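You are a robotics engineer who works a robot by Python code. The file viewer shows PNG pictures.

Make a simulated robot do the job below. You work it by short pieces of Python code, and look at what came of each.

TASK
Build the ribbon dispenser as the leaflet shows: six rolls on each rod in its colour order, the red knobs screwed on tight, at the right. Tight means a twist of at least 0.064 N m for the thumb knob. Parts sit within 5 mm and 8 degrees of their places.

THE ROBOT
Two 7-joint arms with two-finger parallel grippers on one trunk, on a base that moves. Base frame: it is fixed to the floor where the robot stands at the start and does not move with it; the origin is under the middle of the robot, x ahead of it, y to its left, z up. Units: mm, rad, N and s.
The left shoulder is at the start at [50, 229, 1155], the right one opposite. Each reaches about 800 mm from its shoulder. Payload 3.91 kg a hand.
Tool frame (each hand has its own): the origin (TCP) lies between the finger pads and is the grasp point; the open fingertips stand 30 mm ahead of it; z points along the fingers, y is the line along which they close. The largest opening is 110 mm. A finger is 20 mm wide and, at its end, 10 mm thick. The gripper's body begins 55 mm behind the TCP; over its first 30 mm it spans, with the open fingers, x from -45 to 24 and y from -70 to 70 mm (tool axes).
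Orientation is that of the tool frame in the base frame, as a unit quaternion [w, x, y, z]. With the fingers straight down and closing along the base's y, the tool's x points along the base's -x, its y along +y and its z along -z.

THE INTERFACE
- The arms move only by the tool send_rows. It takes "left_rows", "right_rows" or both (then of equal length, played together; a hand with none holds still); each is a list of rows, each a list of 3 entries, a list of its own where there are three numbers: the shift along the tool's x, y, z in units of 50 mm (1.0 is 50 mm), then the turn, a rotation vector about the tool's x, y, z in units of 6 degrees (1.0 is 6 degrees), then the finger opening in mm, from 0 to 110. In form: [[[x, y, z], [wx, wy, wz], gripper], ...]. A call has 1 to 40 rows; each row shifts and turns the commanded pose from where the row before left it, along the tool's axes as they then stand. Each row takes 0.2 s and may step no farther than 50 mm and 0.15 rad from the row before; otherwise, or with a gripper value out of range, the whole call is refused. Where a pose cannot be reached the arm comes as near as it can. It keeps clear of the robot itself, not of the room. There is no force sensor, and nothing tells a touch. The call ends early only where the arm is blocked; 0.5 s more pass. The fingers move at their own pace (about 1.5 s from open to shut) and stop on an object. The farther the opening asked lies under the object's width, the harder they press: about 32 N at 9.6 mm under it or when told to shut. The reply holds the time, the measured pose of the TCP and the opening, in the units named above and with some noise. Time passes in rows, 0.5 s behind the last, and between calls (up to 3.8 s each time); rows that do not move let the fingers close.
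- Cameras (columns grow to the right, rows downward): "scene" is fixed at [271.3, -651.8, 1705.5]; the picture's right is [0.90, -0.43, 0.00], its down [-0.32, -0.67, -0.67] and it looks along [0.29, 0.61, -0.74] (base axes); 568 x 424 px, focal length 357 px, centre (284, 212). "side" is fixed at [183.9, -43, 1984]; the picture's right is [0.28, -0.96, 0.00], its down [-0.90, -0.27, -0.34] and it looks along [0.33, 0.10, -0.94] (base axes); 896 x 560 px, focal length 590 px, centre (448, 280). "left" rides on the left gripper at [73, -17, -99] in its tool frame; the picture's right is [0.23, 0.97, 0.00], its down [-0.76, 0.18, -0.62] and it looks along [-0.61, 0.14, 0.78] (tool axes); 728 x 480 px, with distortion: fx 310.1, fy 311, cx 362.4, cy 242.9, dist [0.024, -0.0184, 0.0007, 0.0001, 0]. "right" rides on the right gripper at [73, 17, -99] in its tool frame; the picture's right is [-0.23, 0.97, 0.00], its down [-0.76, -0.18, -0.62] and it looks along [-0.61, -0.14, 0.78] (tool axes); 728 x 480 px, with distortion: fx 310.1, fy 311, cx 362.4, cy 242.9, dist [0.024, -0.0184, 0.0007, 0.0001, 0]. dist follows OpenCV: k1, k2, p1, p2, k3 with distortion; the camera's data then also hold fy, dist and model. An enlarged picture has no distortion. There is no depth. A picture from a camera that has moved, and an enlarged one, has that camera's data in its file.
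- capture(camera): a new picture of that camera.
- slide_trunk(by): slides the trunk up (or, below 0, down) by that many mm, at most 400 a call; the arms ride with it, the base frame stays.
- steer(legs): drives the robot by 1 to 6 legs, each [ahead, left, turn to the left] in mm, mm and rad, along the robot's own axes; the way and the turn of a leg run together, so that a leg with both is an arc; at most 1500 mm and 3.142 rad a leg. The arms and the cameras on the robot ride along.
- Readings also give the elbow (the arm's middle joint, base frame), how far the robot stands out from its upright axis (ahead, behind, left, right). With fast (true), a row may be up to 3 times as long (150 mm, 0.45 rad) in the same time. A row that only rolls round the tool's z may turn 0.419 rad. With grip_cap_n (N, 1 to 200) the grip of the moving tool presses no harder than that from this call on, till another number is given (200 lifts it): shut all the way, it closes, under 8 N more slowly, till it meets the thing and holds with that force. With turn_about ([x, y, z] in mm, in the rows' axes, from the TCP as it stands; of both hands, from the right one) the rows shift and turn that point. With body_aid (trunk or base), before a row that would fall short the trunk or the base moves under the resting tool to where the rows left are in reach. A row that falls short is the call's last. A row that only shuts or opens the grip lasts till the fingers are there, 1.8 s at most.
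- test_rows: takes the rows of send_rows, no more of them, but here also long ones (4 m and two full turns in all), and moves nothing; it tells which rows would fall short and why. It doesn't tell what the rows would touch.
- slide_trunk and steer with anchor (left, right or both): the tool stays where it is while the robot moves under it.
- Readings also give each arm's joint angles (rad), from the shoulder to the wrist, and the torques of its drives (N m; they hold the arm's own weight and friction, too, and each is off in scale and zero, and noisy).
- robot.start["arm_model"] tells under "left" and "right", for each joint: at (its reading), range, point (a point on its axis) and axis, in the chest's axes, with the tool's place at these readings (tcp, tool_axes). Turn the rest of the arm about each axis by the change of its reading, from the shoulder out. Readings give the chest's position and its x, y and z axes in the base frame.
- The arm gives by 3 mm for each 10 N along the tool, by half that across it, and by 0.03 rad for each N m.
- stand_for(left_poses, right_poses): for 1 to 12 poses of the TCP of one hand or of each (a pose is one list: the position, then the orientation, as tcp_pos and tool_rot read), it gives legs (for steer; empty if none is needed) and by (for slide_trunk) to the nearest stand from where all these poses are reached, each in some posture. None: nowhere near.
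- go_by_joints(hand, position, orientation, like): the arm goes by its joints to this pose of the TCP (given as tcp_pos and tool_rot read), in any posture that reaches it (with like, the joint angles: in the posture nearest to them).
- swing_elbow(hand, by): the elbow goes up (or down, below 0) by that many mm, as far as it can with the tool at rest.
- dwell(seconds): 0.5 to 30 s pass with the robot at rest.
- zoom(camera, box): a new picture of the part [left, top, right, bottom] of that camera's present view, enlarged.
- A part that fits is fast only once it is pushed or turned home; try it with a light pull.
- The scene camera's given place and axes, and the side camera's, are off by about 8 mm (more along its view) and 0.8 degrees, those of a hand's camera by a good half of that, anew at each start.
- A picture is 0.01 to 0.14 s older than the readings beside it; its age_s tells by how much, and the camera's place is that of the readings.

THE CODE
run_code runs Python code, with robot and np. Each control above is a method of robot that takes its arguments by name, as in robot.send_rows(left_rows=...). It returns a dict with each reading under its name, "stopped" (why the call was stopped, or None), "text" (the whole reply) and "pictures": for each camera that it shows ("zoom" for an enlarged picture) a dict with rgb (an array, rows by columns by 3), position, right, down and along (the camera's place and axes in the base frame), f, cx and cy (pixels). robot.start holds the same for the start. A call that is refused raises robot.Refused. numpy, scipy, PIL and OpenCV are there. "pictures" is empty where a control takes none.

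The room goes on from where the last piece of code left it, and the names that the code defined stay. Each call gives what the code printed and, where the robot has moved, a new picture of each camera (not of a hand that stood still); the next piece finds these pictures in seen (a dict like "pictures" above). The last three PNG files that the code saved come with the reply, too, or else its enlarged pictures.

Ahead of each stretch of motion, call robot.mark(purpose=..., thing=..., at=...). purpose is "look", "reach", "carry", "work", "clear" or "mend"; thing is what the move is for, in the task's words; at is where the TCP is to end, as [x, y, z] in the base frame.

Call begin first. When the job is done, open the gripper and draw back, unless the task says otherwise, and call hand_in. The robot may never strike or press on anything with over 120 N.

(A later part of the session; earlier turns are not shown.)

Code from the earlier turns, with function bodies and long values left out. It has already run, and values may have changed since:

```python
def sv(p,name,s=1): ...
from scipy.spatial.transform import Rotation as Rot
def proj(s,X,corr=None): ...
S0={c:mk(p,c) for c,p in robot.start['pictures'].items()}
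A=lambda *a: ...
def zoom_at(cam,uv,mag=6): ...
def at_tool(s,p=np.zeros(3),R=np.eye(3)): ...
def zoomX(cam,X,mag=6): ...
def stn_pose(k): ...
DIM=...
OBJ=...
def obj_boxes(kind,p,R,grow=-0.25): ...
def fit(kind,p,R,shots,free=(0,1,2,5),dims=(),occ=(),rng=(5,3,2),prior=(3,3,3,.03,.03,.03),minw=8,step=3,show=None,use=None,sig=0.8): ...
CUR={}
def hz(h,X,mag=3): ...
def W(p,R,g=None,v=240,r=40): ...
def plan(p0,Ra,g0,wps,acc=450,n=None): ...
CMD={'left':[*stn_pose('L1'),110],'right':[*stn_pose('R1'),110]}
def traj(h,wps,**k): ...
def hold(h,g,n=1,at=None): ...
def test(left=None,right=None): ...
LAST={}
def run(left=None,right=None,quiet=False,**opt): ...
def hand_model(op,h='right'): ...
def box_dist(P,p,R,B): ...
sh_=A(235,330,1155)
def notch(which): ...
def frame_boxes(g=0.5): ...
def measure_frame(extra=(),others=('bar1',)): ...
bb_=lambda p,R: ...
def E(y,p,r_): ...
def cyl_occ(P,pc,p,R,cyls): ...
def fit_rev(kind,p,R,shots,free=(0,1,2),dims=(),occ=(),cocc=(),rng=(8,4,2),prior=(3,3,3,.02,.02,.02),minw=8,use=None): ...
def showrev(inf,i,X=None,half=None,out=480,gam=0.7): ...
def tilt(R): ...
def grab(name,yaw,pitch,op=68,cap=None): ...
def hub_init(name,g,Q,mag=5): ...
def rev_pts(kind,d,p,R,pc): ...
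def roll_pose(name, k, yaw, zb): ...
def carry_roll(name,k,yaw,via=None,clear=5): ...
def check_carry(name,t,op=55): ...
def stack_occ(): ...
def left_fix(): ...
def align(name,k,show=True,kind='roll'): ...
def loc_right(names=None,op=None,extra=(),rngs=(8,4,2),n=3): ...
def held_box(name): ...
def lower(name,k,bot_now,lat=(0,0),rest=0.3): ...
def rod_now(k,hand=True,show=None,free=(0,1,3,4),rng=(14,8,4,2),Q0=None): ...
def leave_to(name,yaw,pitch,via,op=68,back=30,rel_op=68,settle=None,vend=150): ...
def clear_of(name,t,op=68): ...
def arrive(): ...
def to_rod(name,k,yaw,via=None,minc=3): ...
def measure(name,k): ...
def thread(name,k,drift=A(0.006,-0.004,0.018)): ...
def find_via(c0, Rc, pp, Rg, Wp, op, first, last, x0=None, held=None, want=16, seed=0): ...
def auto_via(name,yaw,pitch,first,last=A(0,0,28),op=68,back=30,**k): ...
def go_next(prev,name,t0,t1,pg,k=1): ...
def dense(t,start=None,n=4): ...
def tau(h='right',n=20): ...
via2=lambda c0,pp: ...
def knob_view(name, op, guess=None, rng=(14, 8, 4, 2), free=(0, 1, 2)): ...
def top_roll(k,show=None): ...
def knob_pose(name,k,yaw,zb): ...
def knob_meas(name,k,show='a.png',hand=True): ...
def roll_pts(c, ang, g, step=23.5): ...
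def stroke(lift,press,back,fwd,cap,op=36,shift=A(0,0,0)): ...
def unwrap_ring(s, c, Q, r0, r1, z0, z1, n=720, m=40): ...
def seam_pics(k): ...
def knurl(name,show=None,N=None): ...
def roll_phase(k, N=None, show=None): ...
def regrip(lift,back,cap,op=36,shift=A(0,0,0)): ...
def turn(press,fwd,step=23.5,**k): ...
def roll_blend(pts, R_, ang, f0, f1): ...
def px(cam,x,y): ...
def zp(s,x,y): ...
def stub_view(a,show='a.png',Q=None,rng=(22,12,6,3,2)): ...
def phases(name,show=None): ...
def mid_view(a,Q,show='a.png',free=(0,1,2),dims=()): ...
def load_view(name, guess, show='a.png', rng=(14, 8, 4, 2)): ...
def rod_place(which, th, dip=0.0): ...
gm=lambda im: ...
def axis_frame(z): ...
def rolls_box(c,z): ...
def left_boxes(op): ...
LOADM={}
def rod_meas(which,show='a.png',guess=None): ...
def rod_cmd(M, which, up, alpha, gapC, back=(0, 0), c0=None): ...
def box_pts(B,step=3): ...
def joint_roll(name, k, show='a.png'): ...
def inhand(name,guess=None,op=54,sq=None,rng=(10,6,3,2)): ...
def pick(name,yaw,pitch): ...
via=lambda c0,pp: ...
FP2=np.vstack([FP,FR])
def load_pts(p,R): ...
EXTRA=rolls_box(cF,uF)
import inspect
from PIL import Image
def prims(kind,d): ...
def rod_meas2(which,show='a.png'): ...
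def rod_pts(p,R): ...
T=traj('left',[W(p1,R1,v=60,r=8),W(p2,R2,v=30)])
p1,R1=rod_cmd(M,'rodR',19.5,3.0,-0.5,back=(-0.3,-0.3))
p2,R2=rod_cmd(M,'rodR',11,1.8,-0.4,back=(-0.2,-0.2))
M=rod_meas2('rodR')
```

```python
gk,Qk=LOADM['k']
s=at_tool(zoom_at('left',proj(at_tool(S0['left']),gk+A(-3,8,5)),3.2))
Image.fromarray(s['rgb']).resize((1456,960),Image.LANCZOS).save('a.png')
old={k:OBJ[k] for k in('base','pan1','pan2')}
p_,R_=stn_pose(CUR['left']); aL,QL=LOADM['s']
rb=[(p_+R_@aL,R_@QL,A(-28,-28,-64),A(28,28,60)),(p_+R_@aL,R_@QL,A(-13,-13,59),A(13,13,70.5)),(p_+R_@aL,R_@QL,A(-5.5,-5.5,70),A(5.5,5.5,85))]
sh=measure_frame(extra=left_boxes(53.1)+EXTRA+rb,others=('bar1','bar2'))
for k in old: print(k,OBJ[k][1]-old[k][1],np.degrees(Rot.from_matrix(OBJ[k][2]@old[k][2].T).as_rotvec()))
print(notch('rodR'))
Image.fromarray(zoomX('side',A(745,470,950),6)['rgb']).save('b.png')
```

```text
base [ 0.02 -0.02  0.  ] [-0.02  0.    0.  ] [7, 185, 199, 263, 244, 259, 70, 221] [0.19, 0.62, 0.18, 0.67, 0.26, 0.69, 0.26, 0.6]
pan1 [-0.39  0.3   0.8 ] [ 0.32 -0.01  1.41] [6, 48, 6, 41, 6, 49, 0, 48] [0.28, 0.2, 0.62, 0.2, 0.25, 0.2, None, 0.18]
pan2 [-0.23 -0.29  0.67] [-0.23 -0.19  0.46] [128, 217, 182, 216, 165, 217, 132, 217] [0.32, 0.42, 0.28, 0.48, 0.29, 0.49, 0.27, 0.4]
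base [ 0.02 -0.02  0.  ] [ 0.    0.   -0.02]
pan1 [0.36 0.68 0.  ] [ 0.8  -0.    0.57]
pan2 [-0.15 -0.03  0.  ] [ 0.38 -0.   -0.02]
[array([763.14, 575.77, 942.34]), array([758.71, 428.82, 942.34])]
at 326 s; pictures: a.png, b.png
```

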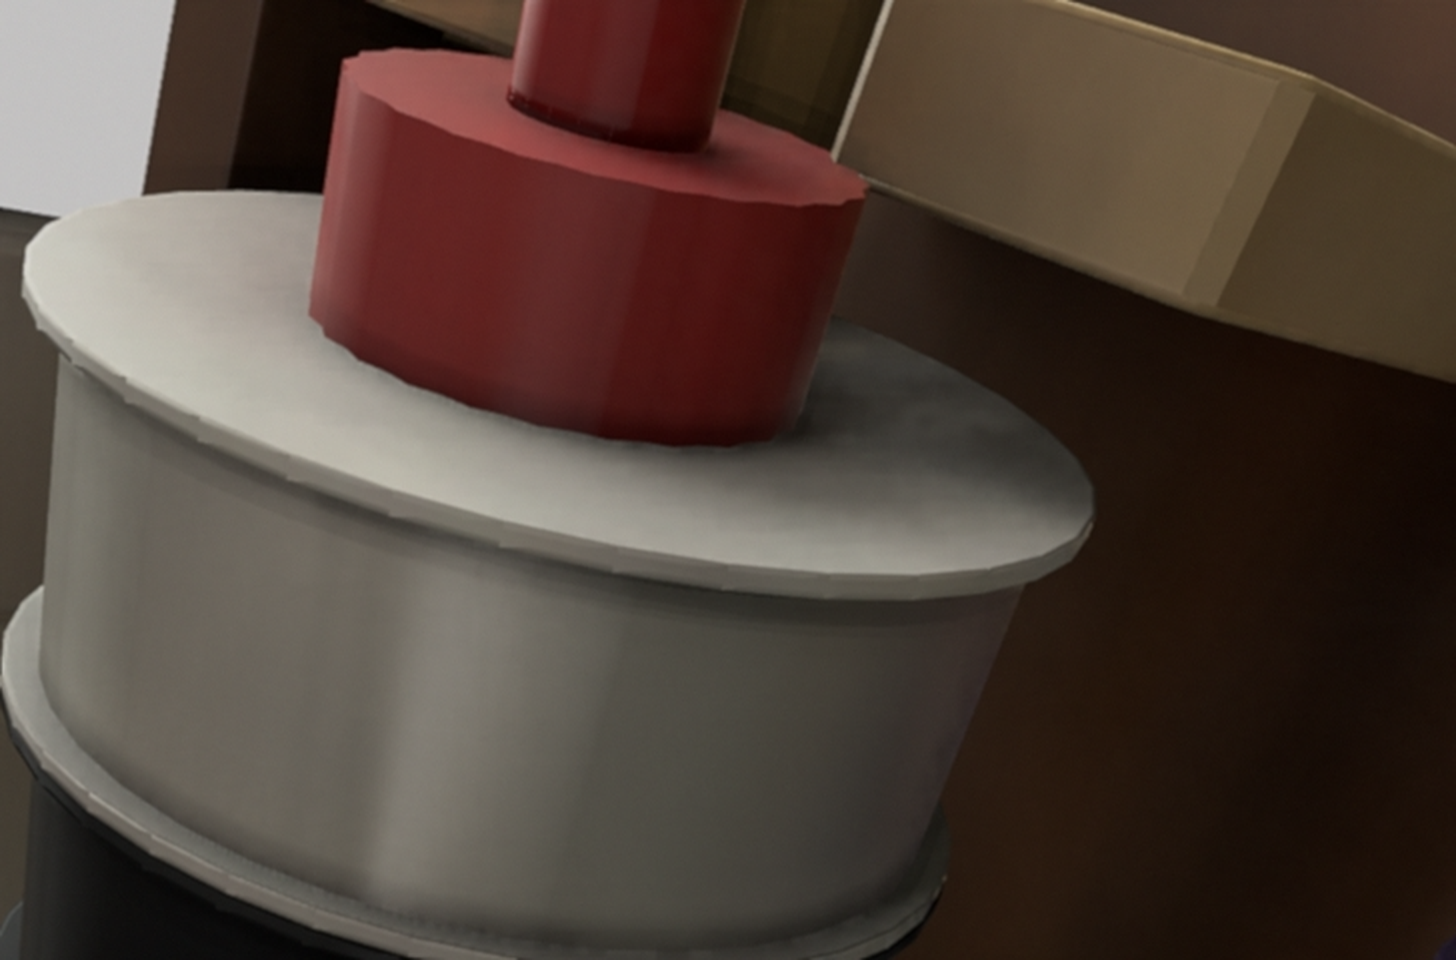

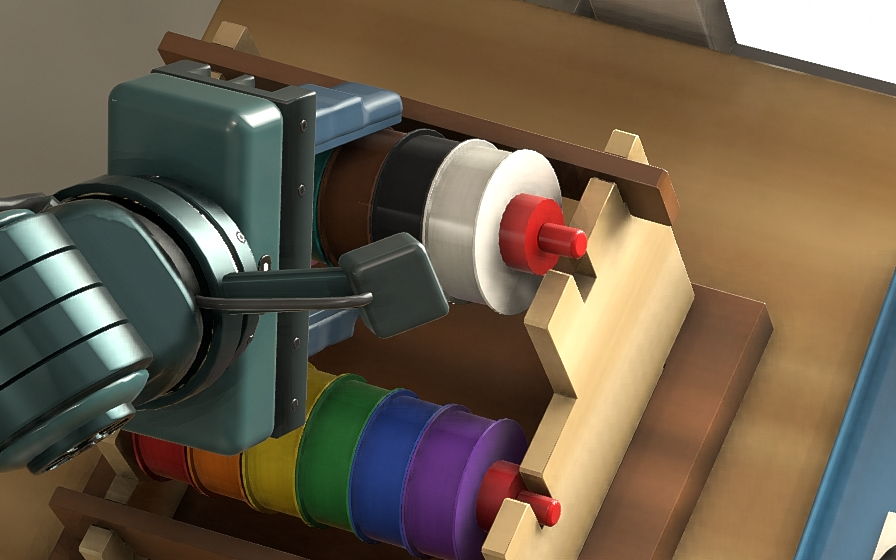

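```python
for k in('pan1','pan2'): OBJ[k]=old[k]
p_,R_=stn_pose(CUR['left']); aL,QL=LOADM['s']; gk,Qk=LOADM['k']
axh=A(1,np.tan(np.radians(-0.6)),np.tan(np.radians(-5.4))); axh/=np.linalg.norm(axh)
gkp=A(70.9,-0.7,14.3)
Mp=dict(M); Mp['knob_face']=p_+R_@gkp; Mp['ax']=R_@axh
print('free state',np.degrees(Mp['ax']@M['F'])[[0,2]],(Mp['knob_face']-M['knob_face'])@M['F'])
p1,R1=rod_cmd(Mp,'rodR',17,1.5,-1.3,back=(0,0))
print(p1-CMD['left'][0],np.degrees(Rot.from_matrix(R1@CMD['left'][1].T).as_rotvec()))
off=p_-CMD['left'][0]; dR=R_@CMD['left'][1].T
pf,Rf=rod_cmd(Mp,'rodR',0,0,0)
print('clearance at seat',box_dist(FP2,pf+off,dR@Rf,hand_model(53.5,'left')).round(1),box_dist(FP2,pf+off,dR@Rf,hand_model(60,'left')).round(1))
T=traj('left',[W(p1,R1,v=8,r=4)]); print(len(T))
robot.mark(purpose='mend',thing='rear rod: level it so that the knob clears the right panel',at=[float(x) for x in p1])
r=run(left=T)
M=rod_meas2('rodR')
```

```text
free state [-2.02  4.74] [-2.48 -0.04 -3.37]
[0.04 0.11 4.28] [ 3.25 -0.03  2.02]
clearance at seat [ 30.4  60.3 105.   72.    4.   30.4  64.9  14.3   8.3  26.8] [ 30.4  60.3 105.   72.    4.   30.4  66.6  11.1   5.1  24.8]
17
L147 t 329.5 pos [746.4 509.5 981.3] err [0.96 0.79 0.24] rot err [ 0.28 -0.08 -0.06] open 53.3 q [1.342, 1.433, -1.597, 1.773, 0.822, -0.714, 2.457] tau [8.13, 2.15, 7.83, 0.49, -0.48, 0.53, 0.04] chest z 1197.6
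in hand: knob [71.69 -1.98 14.21] stack [ 2.57 -0.1  20.7 ] [-1.52 -5.22] [0.55] [0.33] | axis fixed [0.21 2.63] hand [0.47 1.73] knob-stack [-0.03 -0.17  0.64] [78, 65] [0.23, 0.22] [163, 76] [0.31, 0.3]
pin: back 1.09 up 20.54 | stub: back 0.22 up 14.93 | gap at knob 1.76, at collar -1.32 (inner width 137.79)
at 331 s; pictures: scene, left, side, a.png
```

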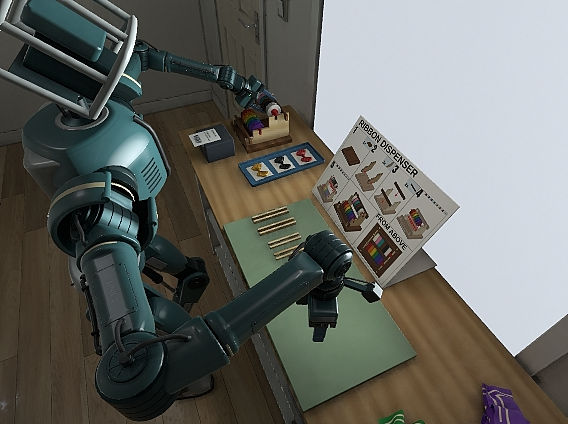

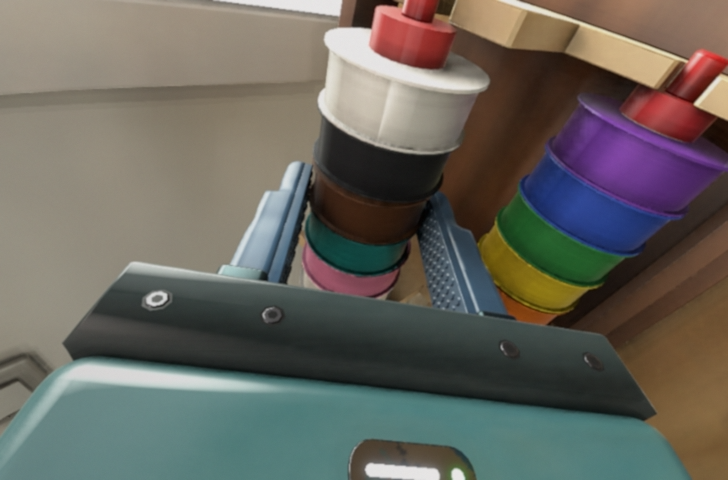

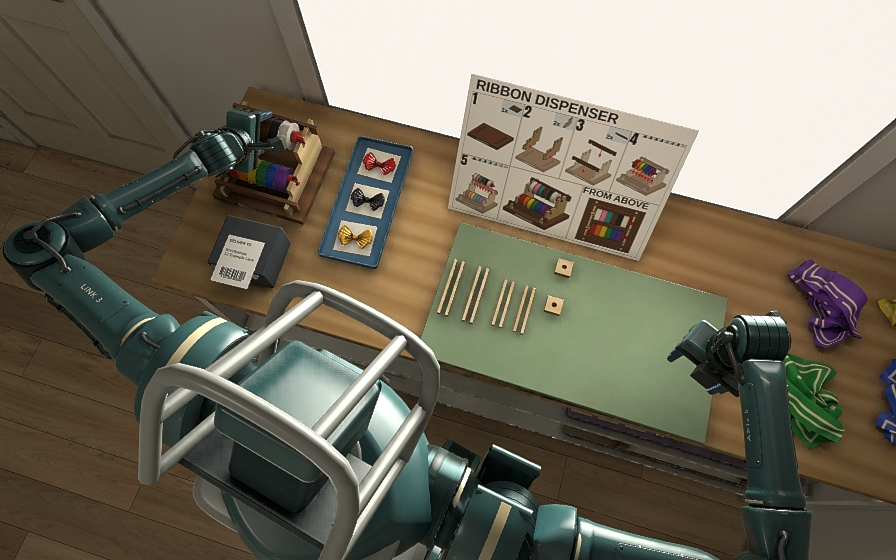

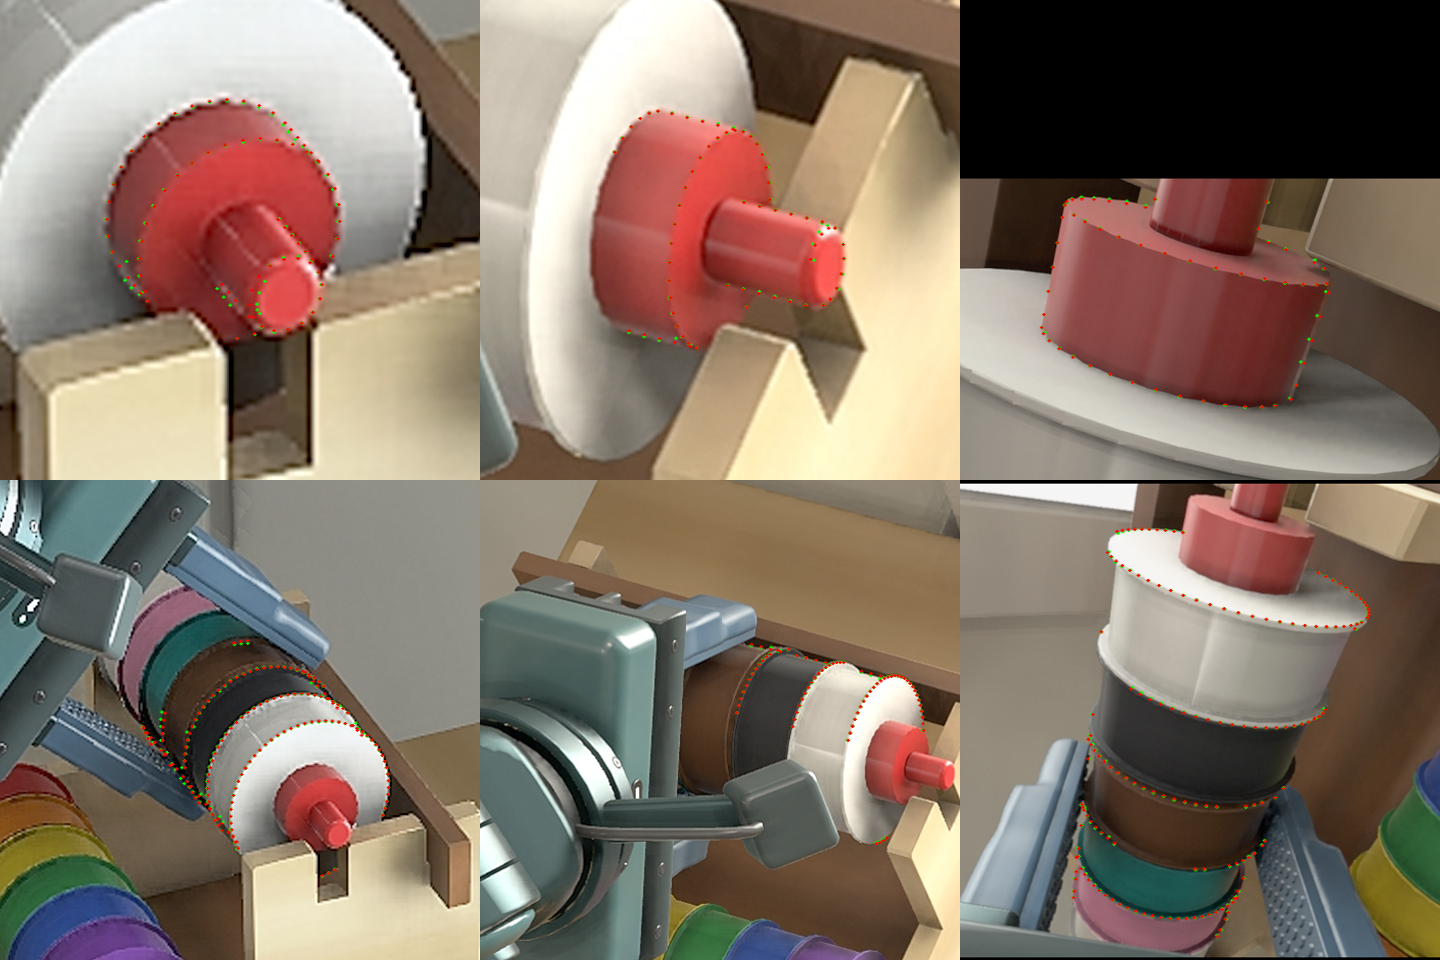

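```python
p_,R_=stn_pose(CUR['left']); off=p_-CMD['left'][0]; dR=R_@CMD['left'][1].T
c,u,n,_=rod_place('rodR',0)
def rolled(p,R,deg,cen):
    S=Rot.from_rotvec(u*np.radians(deg)).as_matrix(); return cen+S@(p+off-cen)-off,S@R
pf,Rf=rod_cmd(M,'rodR',0,0,-0.2)
for dg in(-4,-2,0,2,4):
    p,R=rolled(pf,Rf,dg,c)
    print(dg,R[:,2].round(2),'shut',box_dist(FP2,p+off,dR@R,hand_model(53.5,'left')).round(1)[[0,4,7,8]],'open60',box_dist(FP2,p+off,dR@R,hand_model(60,'left')).round(1)[[4,7,8]],
      'withdraw',[min(box_dist(FP2,p+off-R[:,2]*s,dR@R,hand_model(60,'left'))).round(1) for s in(10,20,30,40,50,60)])
```

```text
-4 [ 0.68  0.08 -0.73] shut [36.   1.8 15.3  9.8] open60 [ 1.8 12.   6.5] withdraw [np.float64(9.5), np.float64(12.1), np.float64(13.1), np.float64(16.5), np.float64(21.6), np.float64(28.0)]
-2 [ 0.71  0.08 -0.7 ] shut [33.2  3.1 14.8  9. ] open60 [ 3.1 11.6  5.8] withdraw [np.float64(8.0), np.float64(11.6), np.float64(12.1), np.float64(14.9), np.float64(19.7), np.float64(25.8)]
0 [ 0.73  0.08 -0.68] shut [30.5  4.3 14.3  8.3] open60 [ 4.3 11.1  5.1] withdraw [np.float64(6.6), np.float64(10.8), np.float64(11.3), np.float64(13.4), np.float64(17.7), np.float64(23.6)]
2 [ 0.75  0.08 -0.65] shut [27.6  5.5 13.8  7.7] open60 [ 5.5 10.6  4.5] withdraw [np.float64(5.4), np.float64(8.9), np.float64(10.6), np.float64(12.0), np.float64(15.9), np.float64(21.4)]
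4 [ 0.78  0.08 -0.63] shut [24.8  6.7 13.3  7. ] open60 [ 6.7 10.1  3.7] withdraw [np.float64(4.1), np.float64(7.1), np.float64(9.8), np.float64(10.8), np.float64(14.0), np.float64(19.2)]
at 331 s; pictures: none, as the robot has not moved
```

```python
p1,R1=rod_cmd(M,'rodR',11,1.2,-0.9,back=(0.2,0)); p2,R2=rod_cmd(M,'rodR',-0.5,0,-0.4,back=(0.2,0.1))
print(p1-CMD['left'][0],p2-CMD['left'][0])
robot.mark(purpose='carry',thing='rear rod, down onto the floors of its notches',at=[float(x) for x in p2])
r=run(left=traj('left',[W(p1,R1,v=14,r=4),W(p2,R2,v=20,r=4)]))
M=rod_meas2('rodR')
```

```text
[-0.55 -0.58 -5.17] [ -0.53  -1.41 -18.18]
L148 t 332.2 pos [745.8 505.  961.2] err [ 0.89 -2.31 -1.69] rot err [ 0.12 -0.05  0.13] open 53.3 q [1.3, 1.41, -1.609, 1.77, 0.726, -0.703, 2.522] tau [7.87, 2.3, 7.6, 0.5, -0.29, 0.65, -0.01] chest z 1197.6
in hand: knob [71.3  -2.05 14.47] stack [ 2.17  0.11 21.06] [-1.48 -5.21] [0.55] [0.2] | axis fixed [-0.41 -0.04] hand [ 0.26 -0.34] knob-stack [-0.16 -0.82  0.91] [33, 31] [0.28, 0.27] [136, 64] [0.35, 0.39]
pin: back 0.24 up -0.35 | stub: back 0.42 up 0.14 | gap at knob 0.08, at collar 0.26 (inner width 137.79)
at 334 s; pictures: scene, left, side, a.png
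```

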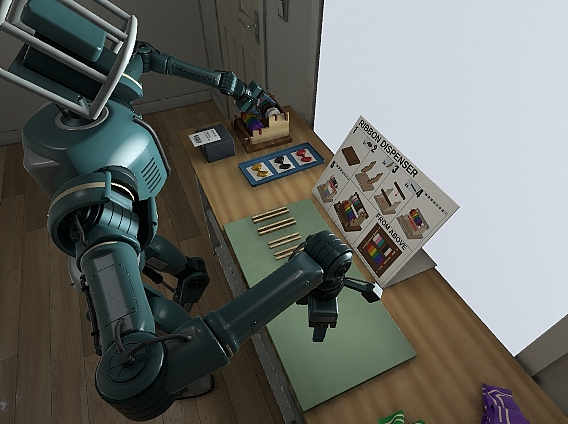

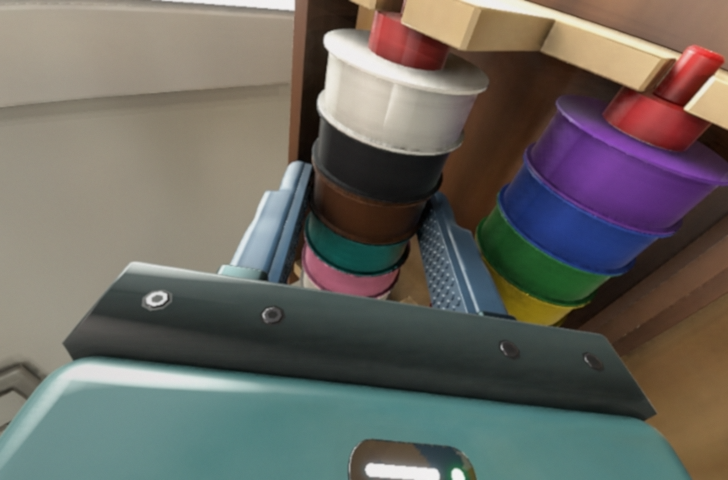

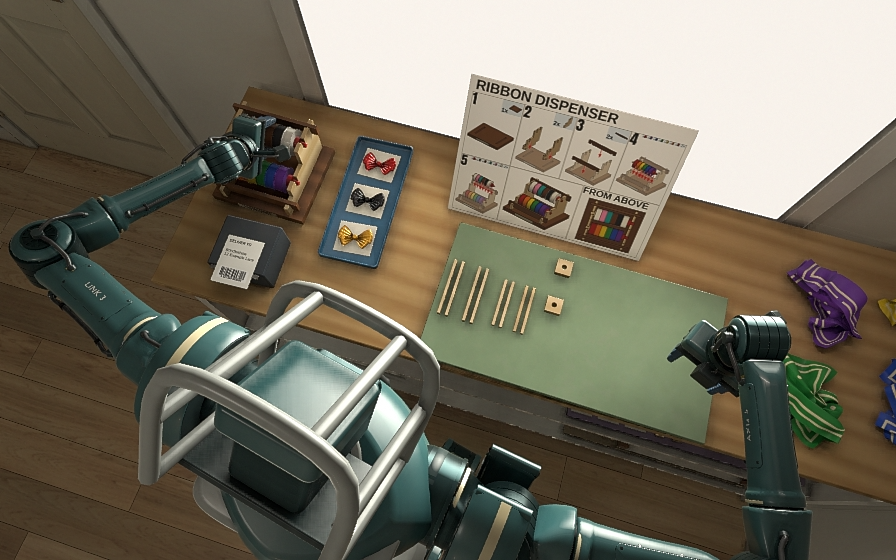

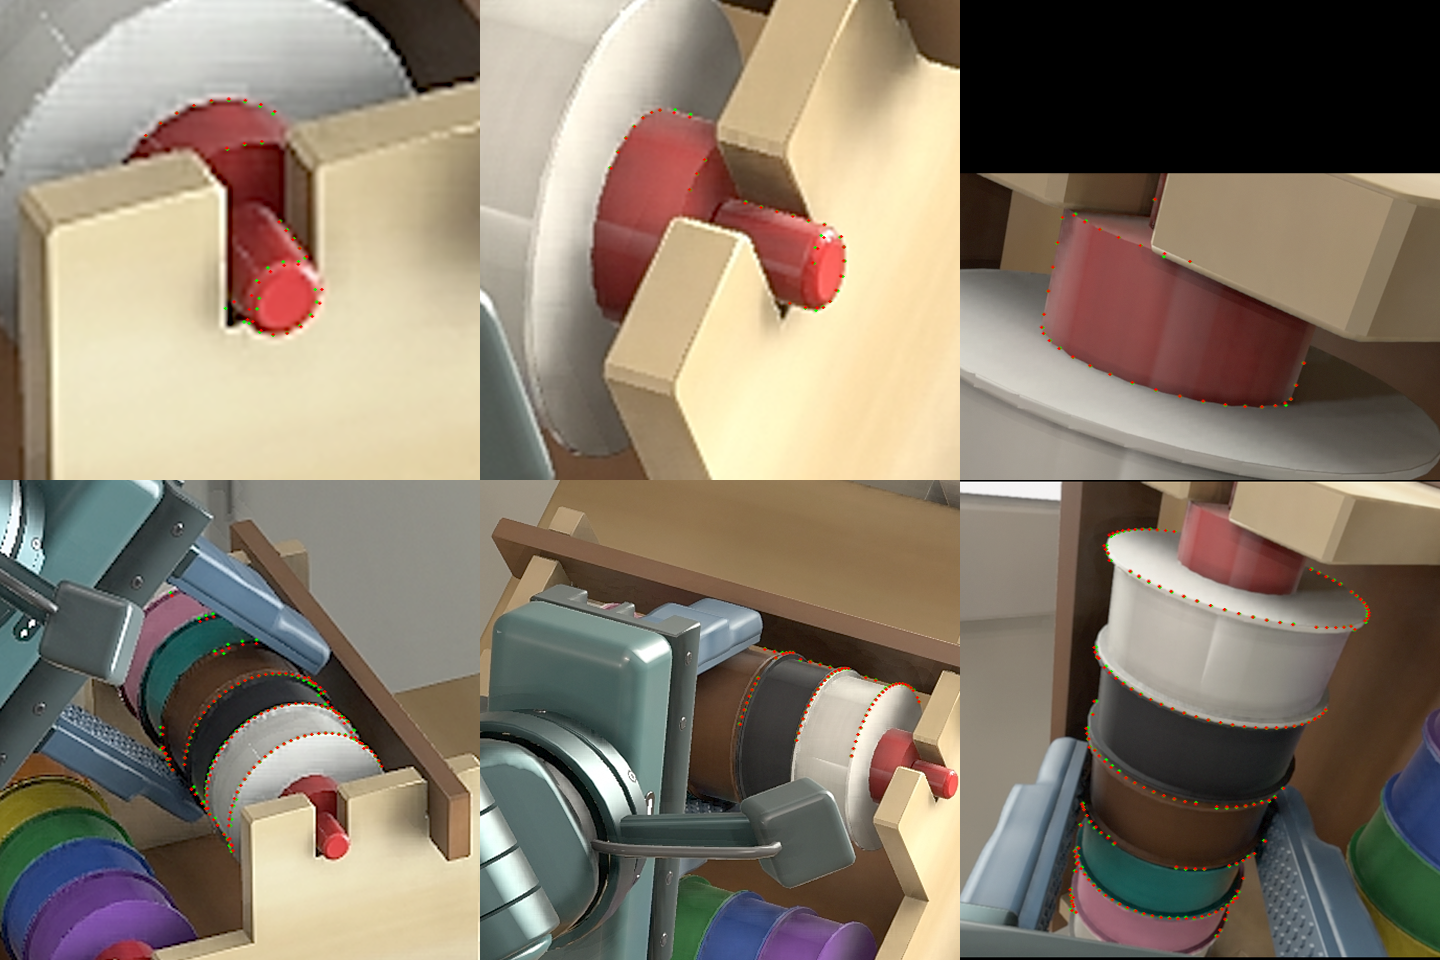

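```python
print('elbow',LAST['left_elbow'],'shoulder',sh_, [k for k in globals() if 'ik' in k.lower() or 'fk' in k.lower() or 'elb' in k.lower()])
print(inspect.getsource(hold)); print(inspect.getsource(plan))
c0,R0=CMD['left'][:2]; p_,R_=stn_pose(CUR['left']); off=p_-c0; dR=R_@R0.T
pa=c0-R0[:,2]*30; pb=c0-R0[:,2]*75+A(0,0,4); pe=A(600,520,1115)
T=traj('left',[W(pa,R0,g=60,v=50),W(pb,R0,g=62,v=120),W(pe,R0,g=80,v=220)])
print(len(T),[(t[0].round(0).tolist(),round(t[2]),round(float(box_dist(FP2,t[0]+off,dR@t[1],hand_model(max(t[2],60),'left')).min()),1)) for t in T])
print(test(left=T))
```

```text
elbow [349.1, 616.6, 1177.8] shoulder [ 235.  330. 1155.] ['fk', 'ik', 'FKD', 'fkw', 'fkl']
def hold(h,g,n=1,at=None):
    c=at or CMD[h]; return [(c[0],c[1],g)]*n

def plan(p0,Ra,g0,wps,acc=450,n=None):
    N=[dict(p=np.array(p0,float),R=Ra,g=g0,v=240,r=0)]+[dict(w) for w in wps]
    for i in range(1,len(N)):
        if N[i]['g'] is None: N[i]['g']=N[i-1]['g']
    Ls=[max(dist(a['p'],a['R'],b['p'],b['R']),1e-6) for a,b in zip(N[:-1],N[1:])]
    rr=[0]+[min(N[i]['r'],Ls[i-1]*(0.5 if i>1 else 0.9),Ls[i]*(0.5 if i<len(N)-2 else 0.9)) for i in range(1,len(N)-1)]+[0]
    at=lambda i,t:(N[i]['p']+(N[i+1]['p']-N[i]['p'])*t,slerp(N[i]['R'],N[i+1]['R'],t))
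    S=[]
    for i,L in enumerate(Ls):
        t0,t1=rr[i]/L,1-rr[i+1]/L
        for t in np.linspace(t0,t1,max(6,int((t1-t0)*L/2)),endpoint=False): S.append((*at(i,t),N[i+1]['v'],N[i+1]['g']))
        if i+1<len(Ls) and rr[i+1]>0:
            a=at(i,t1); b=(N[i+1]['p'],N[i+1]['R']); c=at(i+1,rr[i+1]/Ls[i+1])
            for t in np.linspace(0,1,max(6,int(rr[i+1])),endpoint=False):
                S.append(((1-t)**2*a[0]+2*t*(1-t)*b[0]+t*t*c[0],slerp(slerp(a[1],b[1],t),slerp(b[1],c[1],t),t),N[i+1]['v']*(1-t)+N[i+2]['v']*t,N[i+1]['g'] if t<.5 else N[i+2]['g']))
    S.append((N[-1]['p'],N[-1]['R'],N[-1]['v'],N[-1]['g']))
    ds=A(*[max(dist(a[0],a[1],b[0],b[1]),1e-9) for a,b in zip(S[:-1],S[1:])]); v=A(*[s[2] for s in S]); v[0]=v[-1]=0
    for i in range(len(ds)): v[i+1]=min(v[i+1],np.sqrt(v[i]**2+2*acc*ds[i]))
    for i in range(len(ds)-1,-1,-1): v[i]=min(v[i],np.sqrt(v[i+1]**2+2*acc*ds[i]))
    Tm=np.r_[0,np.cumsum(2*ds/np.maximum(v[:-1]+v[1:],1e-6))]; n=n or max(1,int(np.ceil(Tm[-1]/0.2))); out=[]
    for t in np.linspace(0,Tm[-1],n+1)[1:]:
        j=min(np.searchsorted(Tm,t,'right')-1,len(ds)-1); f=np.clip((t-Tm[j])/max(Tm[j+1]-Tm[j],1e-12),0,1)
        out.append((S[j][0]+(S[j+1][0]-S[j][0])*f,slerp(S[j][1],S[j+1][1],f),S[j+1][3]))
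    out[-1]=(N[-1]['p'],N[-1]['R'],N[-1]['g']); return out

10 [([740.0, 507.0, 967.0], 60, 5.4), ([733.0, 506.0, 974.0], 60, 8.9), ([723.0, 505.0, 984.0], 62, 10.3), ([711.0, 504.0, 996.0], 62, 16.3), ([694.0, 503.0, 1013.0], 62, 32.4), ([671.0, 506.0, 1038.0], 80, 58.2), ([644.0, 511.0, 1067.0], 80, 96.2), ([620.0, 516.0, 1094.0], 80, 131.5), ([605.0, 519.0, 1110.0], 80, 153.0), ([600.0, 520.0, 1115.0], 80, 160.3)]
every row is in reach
at 334 s; pictures: scene, side
```

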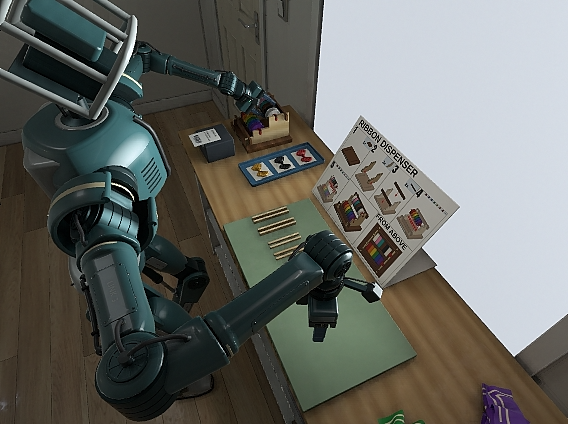

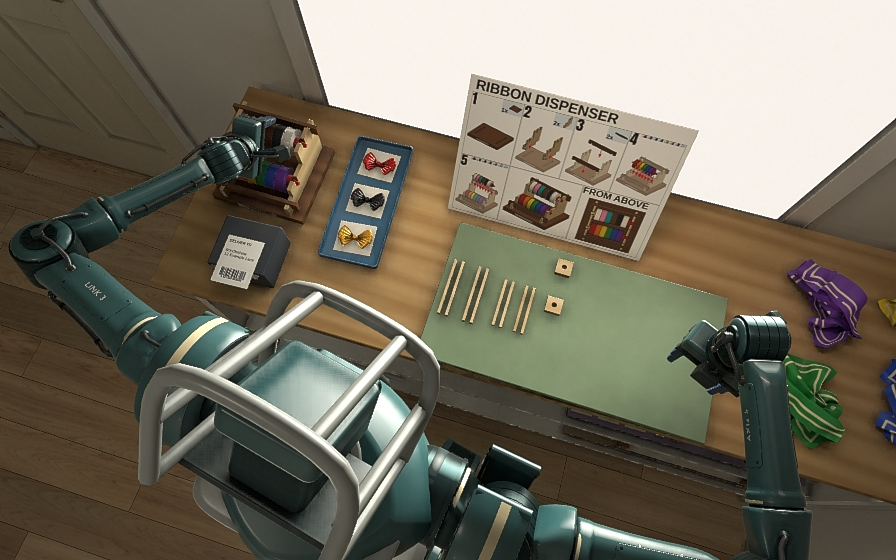

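```python
robot.mark(purpose='clear',thing='rear rod, lying in its notches',at=[600.,520.,1115.])
r=run(left=hold('left',60,2)+T)
print(r['left_elbow'])
Image.fromarray(zoomX('side',A(727,505,905),5)['rgb']).save('a.png'); Image.fromarray(zoomX('scene',A(727,505,905),6)['rgb']).resize((1136,848),Image.LANCZOS).save('b.png')
```

```text
L149 t 337.1 pos [ 597.9  519.8 1112.9] err [-2.1 -0.2 -2.1] rot err [-0.04 -0.26 -0.12] open 79.9 q [1.517, 1.937, -1.351, 2.295, 1.171, -1.025, 2.199] tau [2.35, 0.39, 6.07, -0.59, -0.31, 0.61, 0.1] chest z 1197.1
[190.6, 639.8, 1205.8]
at 337 s; pictures: scene, left, side, a.png, b.png
```

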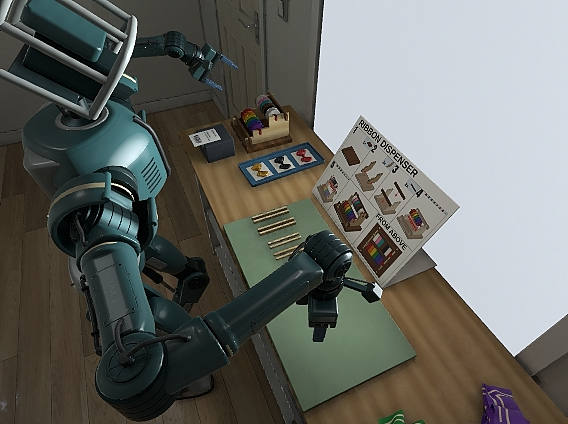

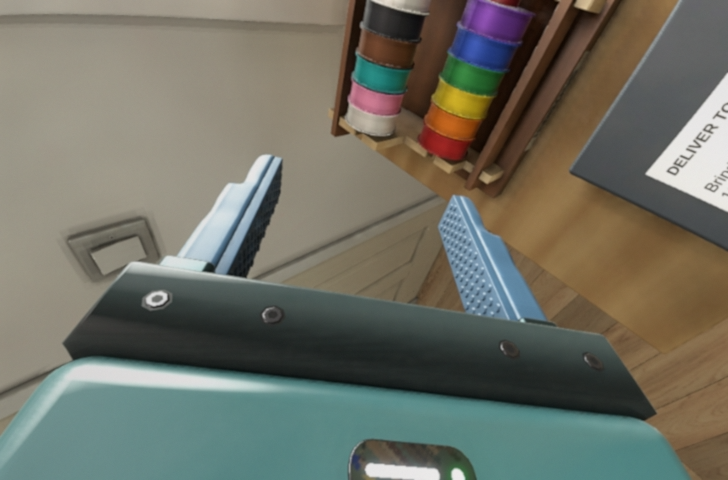

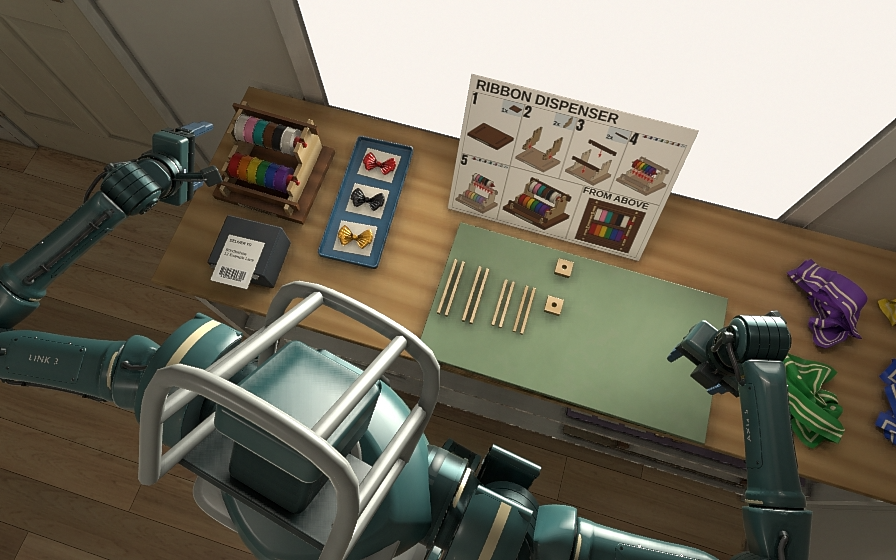

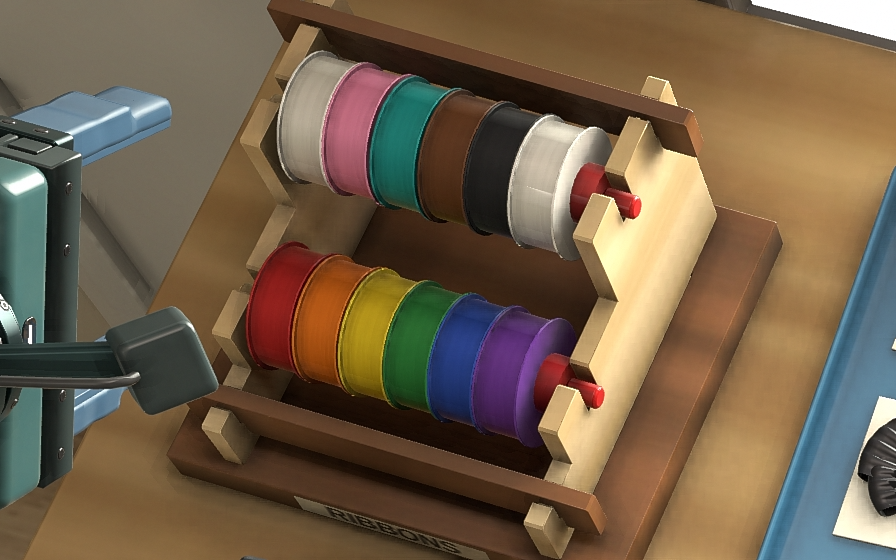

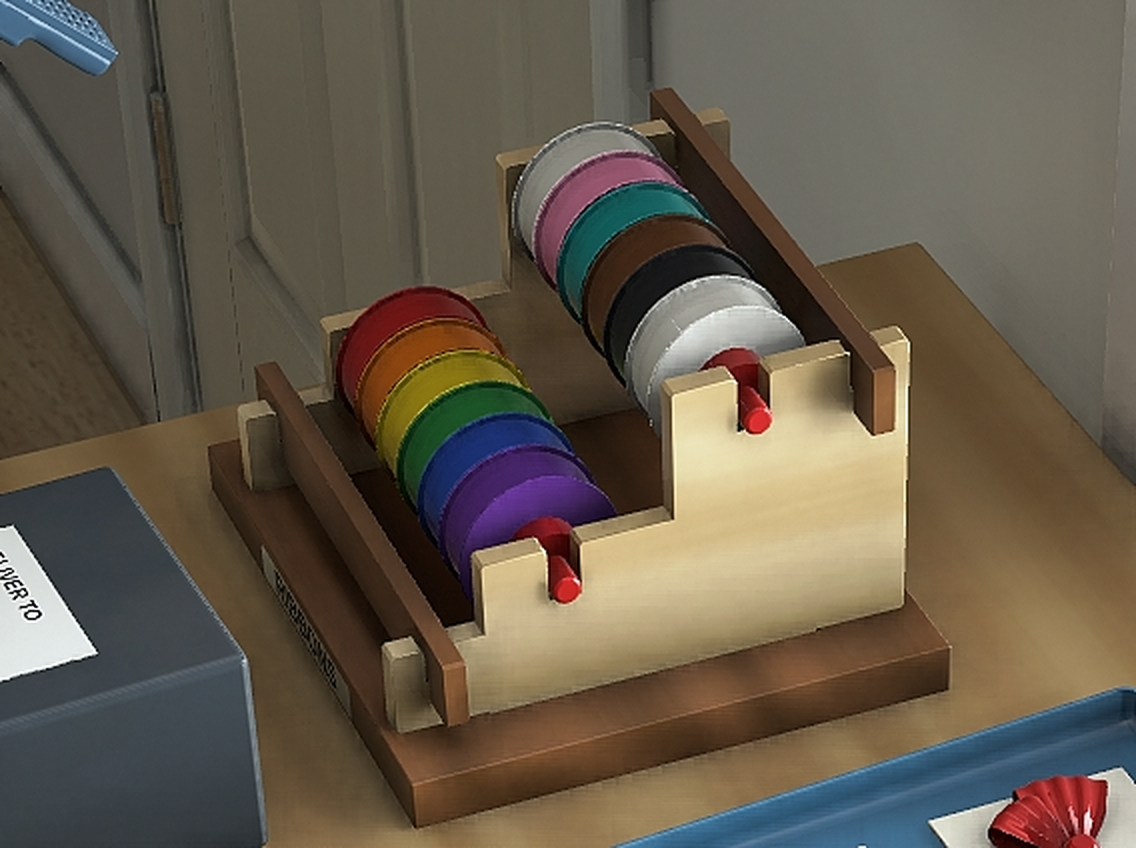

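```python
c,u,n,_=rod_place('rodR',0)
rearbox=[(c,axis_frame(u),A(-28,-28,-66),A(28,28,60))]
sh=measure_frame(extra=left_boxes(80)+EXTRA+rearbox,others=('bar1','bar2'))
print(notch('rodF'),notch('rodR'))
fb=frame_boxes(0.8)+[b for o in('bar1','bar2') for b in obj_boxes(*OBJ[o],1)]+left_boxes(80)
for w in('rodF','rodR'):
    c,u,n,_=rod_place(w,0); F=np.stack([n,-u,np.cross(n,-u)],1); Q0=axis_frame(u)
    s2=[zoomX('scene',c),zoomX('side',c)]
    m,Qm,d,i1=fit_rev('stack',c-u*4,Q0,s2,free=(0,1,2,3,5),dims=('o',),rng=(8,4,2,2),occ=fb,prior=(4,4,4,.05,.05,.05))
    q,Q,_,i2=fit_rev('knob',c+u*69,Q0,s2,free=(0,1,2),occ=fb,rng=(8,4,3,2),prior=(4,4,4,.01,.01,.01))
    print(w,'stack off',(m-c)@F,'axis',np.degrees(Qm[:,2]@F)[[0,2]],i1['n'],i1['mad'],'knob face',(q-c)@F,i2['n'],i2['mad'],'knob-stack',((q-m)@u).round(2))
for nm,w in(('bar1',None),('bar2',None)):
    q,Q,_,inf=fit(*OBJ[nm],sh,free=(0,1,2,3,5),occ=frame_boxes(0.8)+left_boxes(80)+EXTRA+rearbox,rng=(6,3,2))
    for w in('front','rear'):
        a,b=notch(w)
        if abs(q[0]-a[0])<30: print(nm,w,'from notch mid',q-(a+b)/2,'moved',q-OBJ[nm][1],np.degrees(Rot.from_matrix(Q@OBJ[nm][2].T).as_rotvec()),inf['n'],inf['mad'])
print(DIM[OBJ['bar1'][0]])
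Image.fromarray(robot.zoom(camera='side',box=[450,130,690,280])['pictures']['zoom']['rgb']).resize((1344,840),Image.LANCZOS).save('a.png')
now=robot.capture(camera='side')['pictures']['side']['rgb']; st=robot.start['pictures']['side']['rgb']
Image.fromarray(np.vstack([st,now])).save('b.png')
```

```text
base [-0.04 -0.02  0.  ] [0.05 0.   0.  ] [7, 179, 207, 254, 257, 255, 69, 218] [1.68, 0.61, 0.21, 0.62, 0.33, 0.65, 0.18, 0.57]
pan1 [ 0.27 -0.04  0.8 ] [-0.05 -0.05  0.05] [75, 94, 59, 81, 42, 92, 74, 90] [0.24, 0.35, 0.24, 0.42, 0.21, 0.46, 0.26, 0.4]
pan2 [-0.19 -0.27  0.67] [-0.26 -0.2   0.13] [142, 217, 196, 219, 172, 218, 145, 217] [0.33, 0.46, 0.28, 0.49, 0.28, 0.52, 0.25, 0.44]
[array([698.06, 579.12, 896.61]), array([693.29, 431.58, 896.4 ])] [array([763.66, 577.15, 942.39]), array([758.77, 429.31, 942.35])]
rodF stack off [ 0.05  3.59 -1.65] axis [ 0.25 -0.88] [272, 248] [0.43, 0.49] knob face [ -0.13 -68.34  -0.35] [37, 42] [0.26, 0.23] knob-stack 71.92
rodR stack off [ 0.73  3.78 -1.45] axis [ 1.14 -2.49] [239, 285] [0.6, 0.56] knob face [  0.49 -68.93  -0.39] [34, 43] [0.34, 0.32] knob-stack 72.7
bar1 rear from notch mid [ 0.7   0.27 -8.16] moved [ 0.51 -0.24 -0.14] [ 0.17  0.   -0.47] [87, 100, 35, 83, 0, 92, 124, 99] [0.16, 0.12, 0.28, 0.11, None, 0.14, 0.19, 0.16]
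bar2 front from notch mid [ 0.12 -0.43 -7.14] moved [-0.02 -0.39  0.27] [ 0.07  0.   -0.16] [96, 187, 159, 187, 159, 187, 6, 186] [0.5, 0.15, 0.46, 0.18, 0.34, 0.17, 0.48, 0.18]
{'L': 188.83538747634145, 't': 7.553510312216747, 'H': 23.616669863916535, 'sp': np.float64(147.1221734199205), 'nw': np.float64(10.49826726695136), 'nd': np.float64(8.024621286979594)}
at 337 s; pictures: a.png, b.png
```

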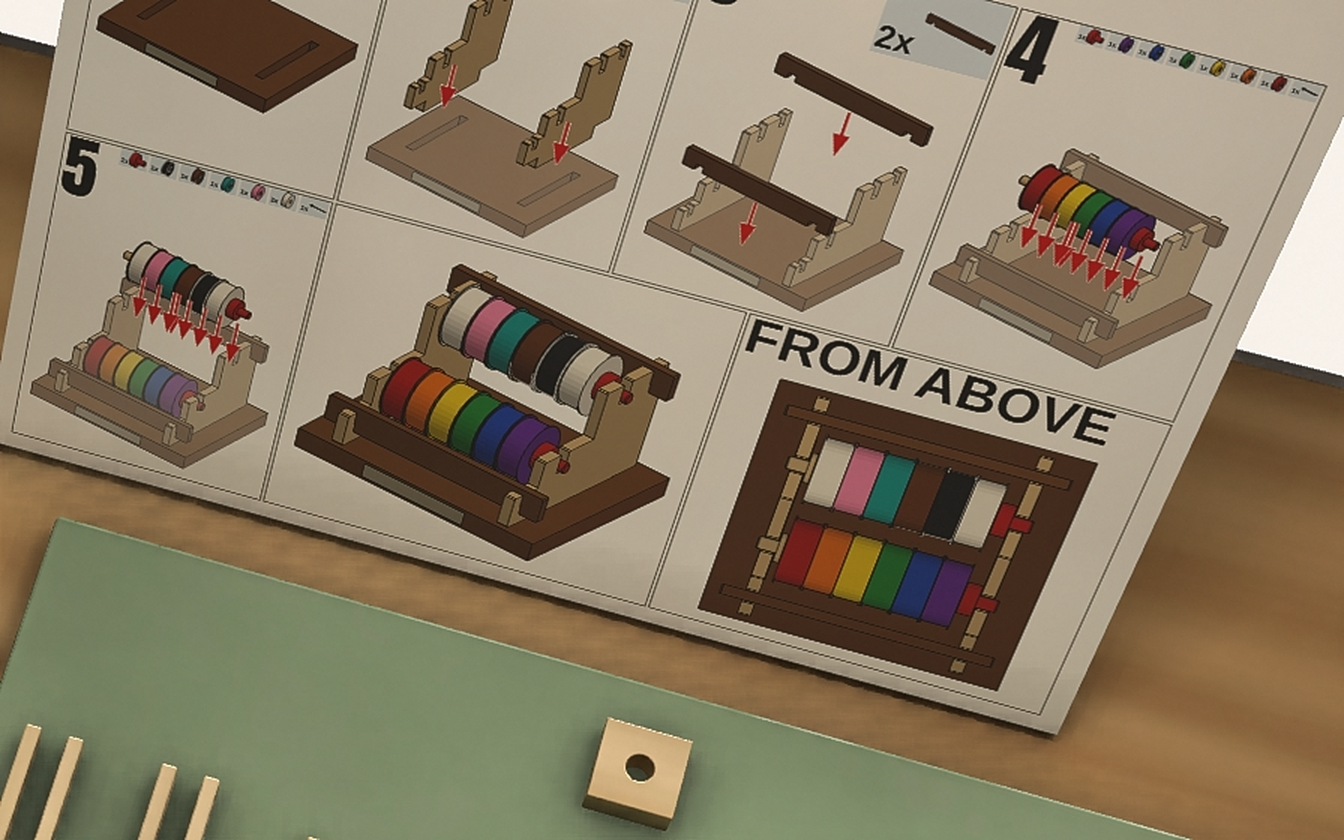

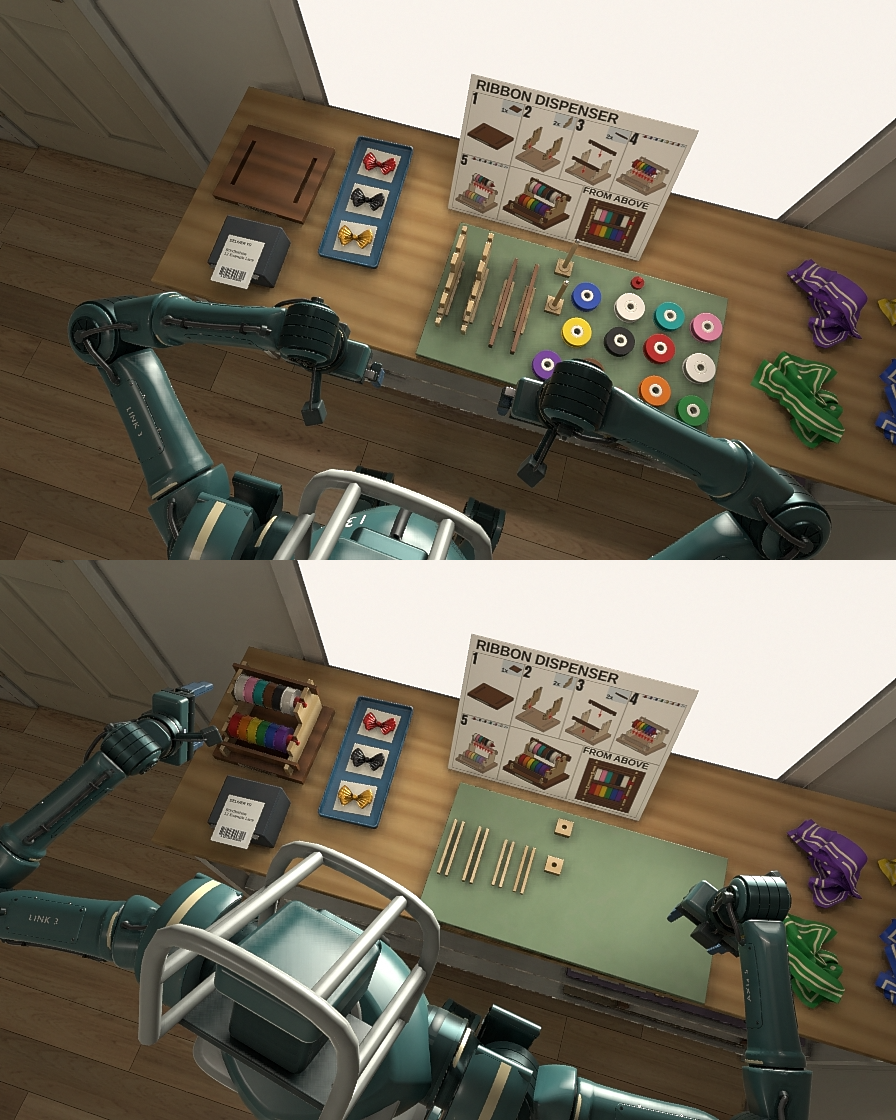

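```python
ims=[]
for w in('rodF','rodR'):
    c,u,n,_=rod_place(w,0); F=np.stack([n,-u,np.cross(n,-u)],1); Q0=axis_frame(u)
    s2=[zoomX('scene',c),zoomX('side',c)]
    for st_ in(0,-1,1):
        m,Qm,d,i1=fit_rev('stack',c-u*(0.6+st_)-A(0,0,1),Q0,s2,free=(0,1,2,3,5),dims=('o',),rng=(4,3,2,2),occ=fb,prior=(4,4,4,.05,.05,.05))
        print(w,'stack off',(m-c)@F,'axis',np.degrees(Qm[:,2]@F)[[0,2]],round(d['o'],2),i1['n'],i1['mad'])
    ims+=[showrev(i1,0,m,85,640),showrev(i1,1,m,85,640)]
sv(np.vstack([np.hstack(ims[:2]),np.hstack(ims[2:])]),'a.png')
Image.fromarray(hz('left',A(735,572,930),3.5)['rgb']).resize((1456,960),Image.LANCZOS).save('b.png')
Image.fromarray(zoomX('side',A(750,560,940),9)['rgb']).save('c.png')
```

```text
rodF stack off [ 0.07  3.57 -1.64] axis [ 0.22 -0.86] 0.94 [269, 246] [0.42, 0.46]
rodF stack off [-0.11  2.71 -0.87] axis [ 0.19 -0.62] 1.48 [261, 191] [0.4, 0.67]
rodF stack off [ 0.04  3.59 -1.65] axis [ 0.24 -0.88] 0.94 [274, 247] [0.44, 0.47]
rodR stack off [ 0.2   2.42 -0.54] axis [ 0.63 -1.54] 0.74 [268, 258] [0.61, 0.67]
rodR stack off [ 0.11  2.12 -0.34] axis [ 0.5 -1.3] 0.85 [265, 241] [0.53, 0.5]
rodR stack off [ 0.44  2.68 -0.95] axis [ 0.63 -1.51] 0.18 [266, 259] [0.63, 0.54]
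at 337 s; pictures: a.png, b.png, c.png
```

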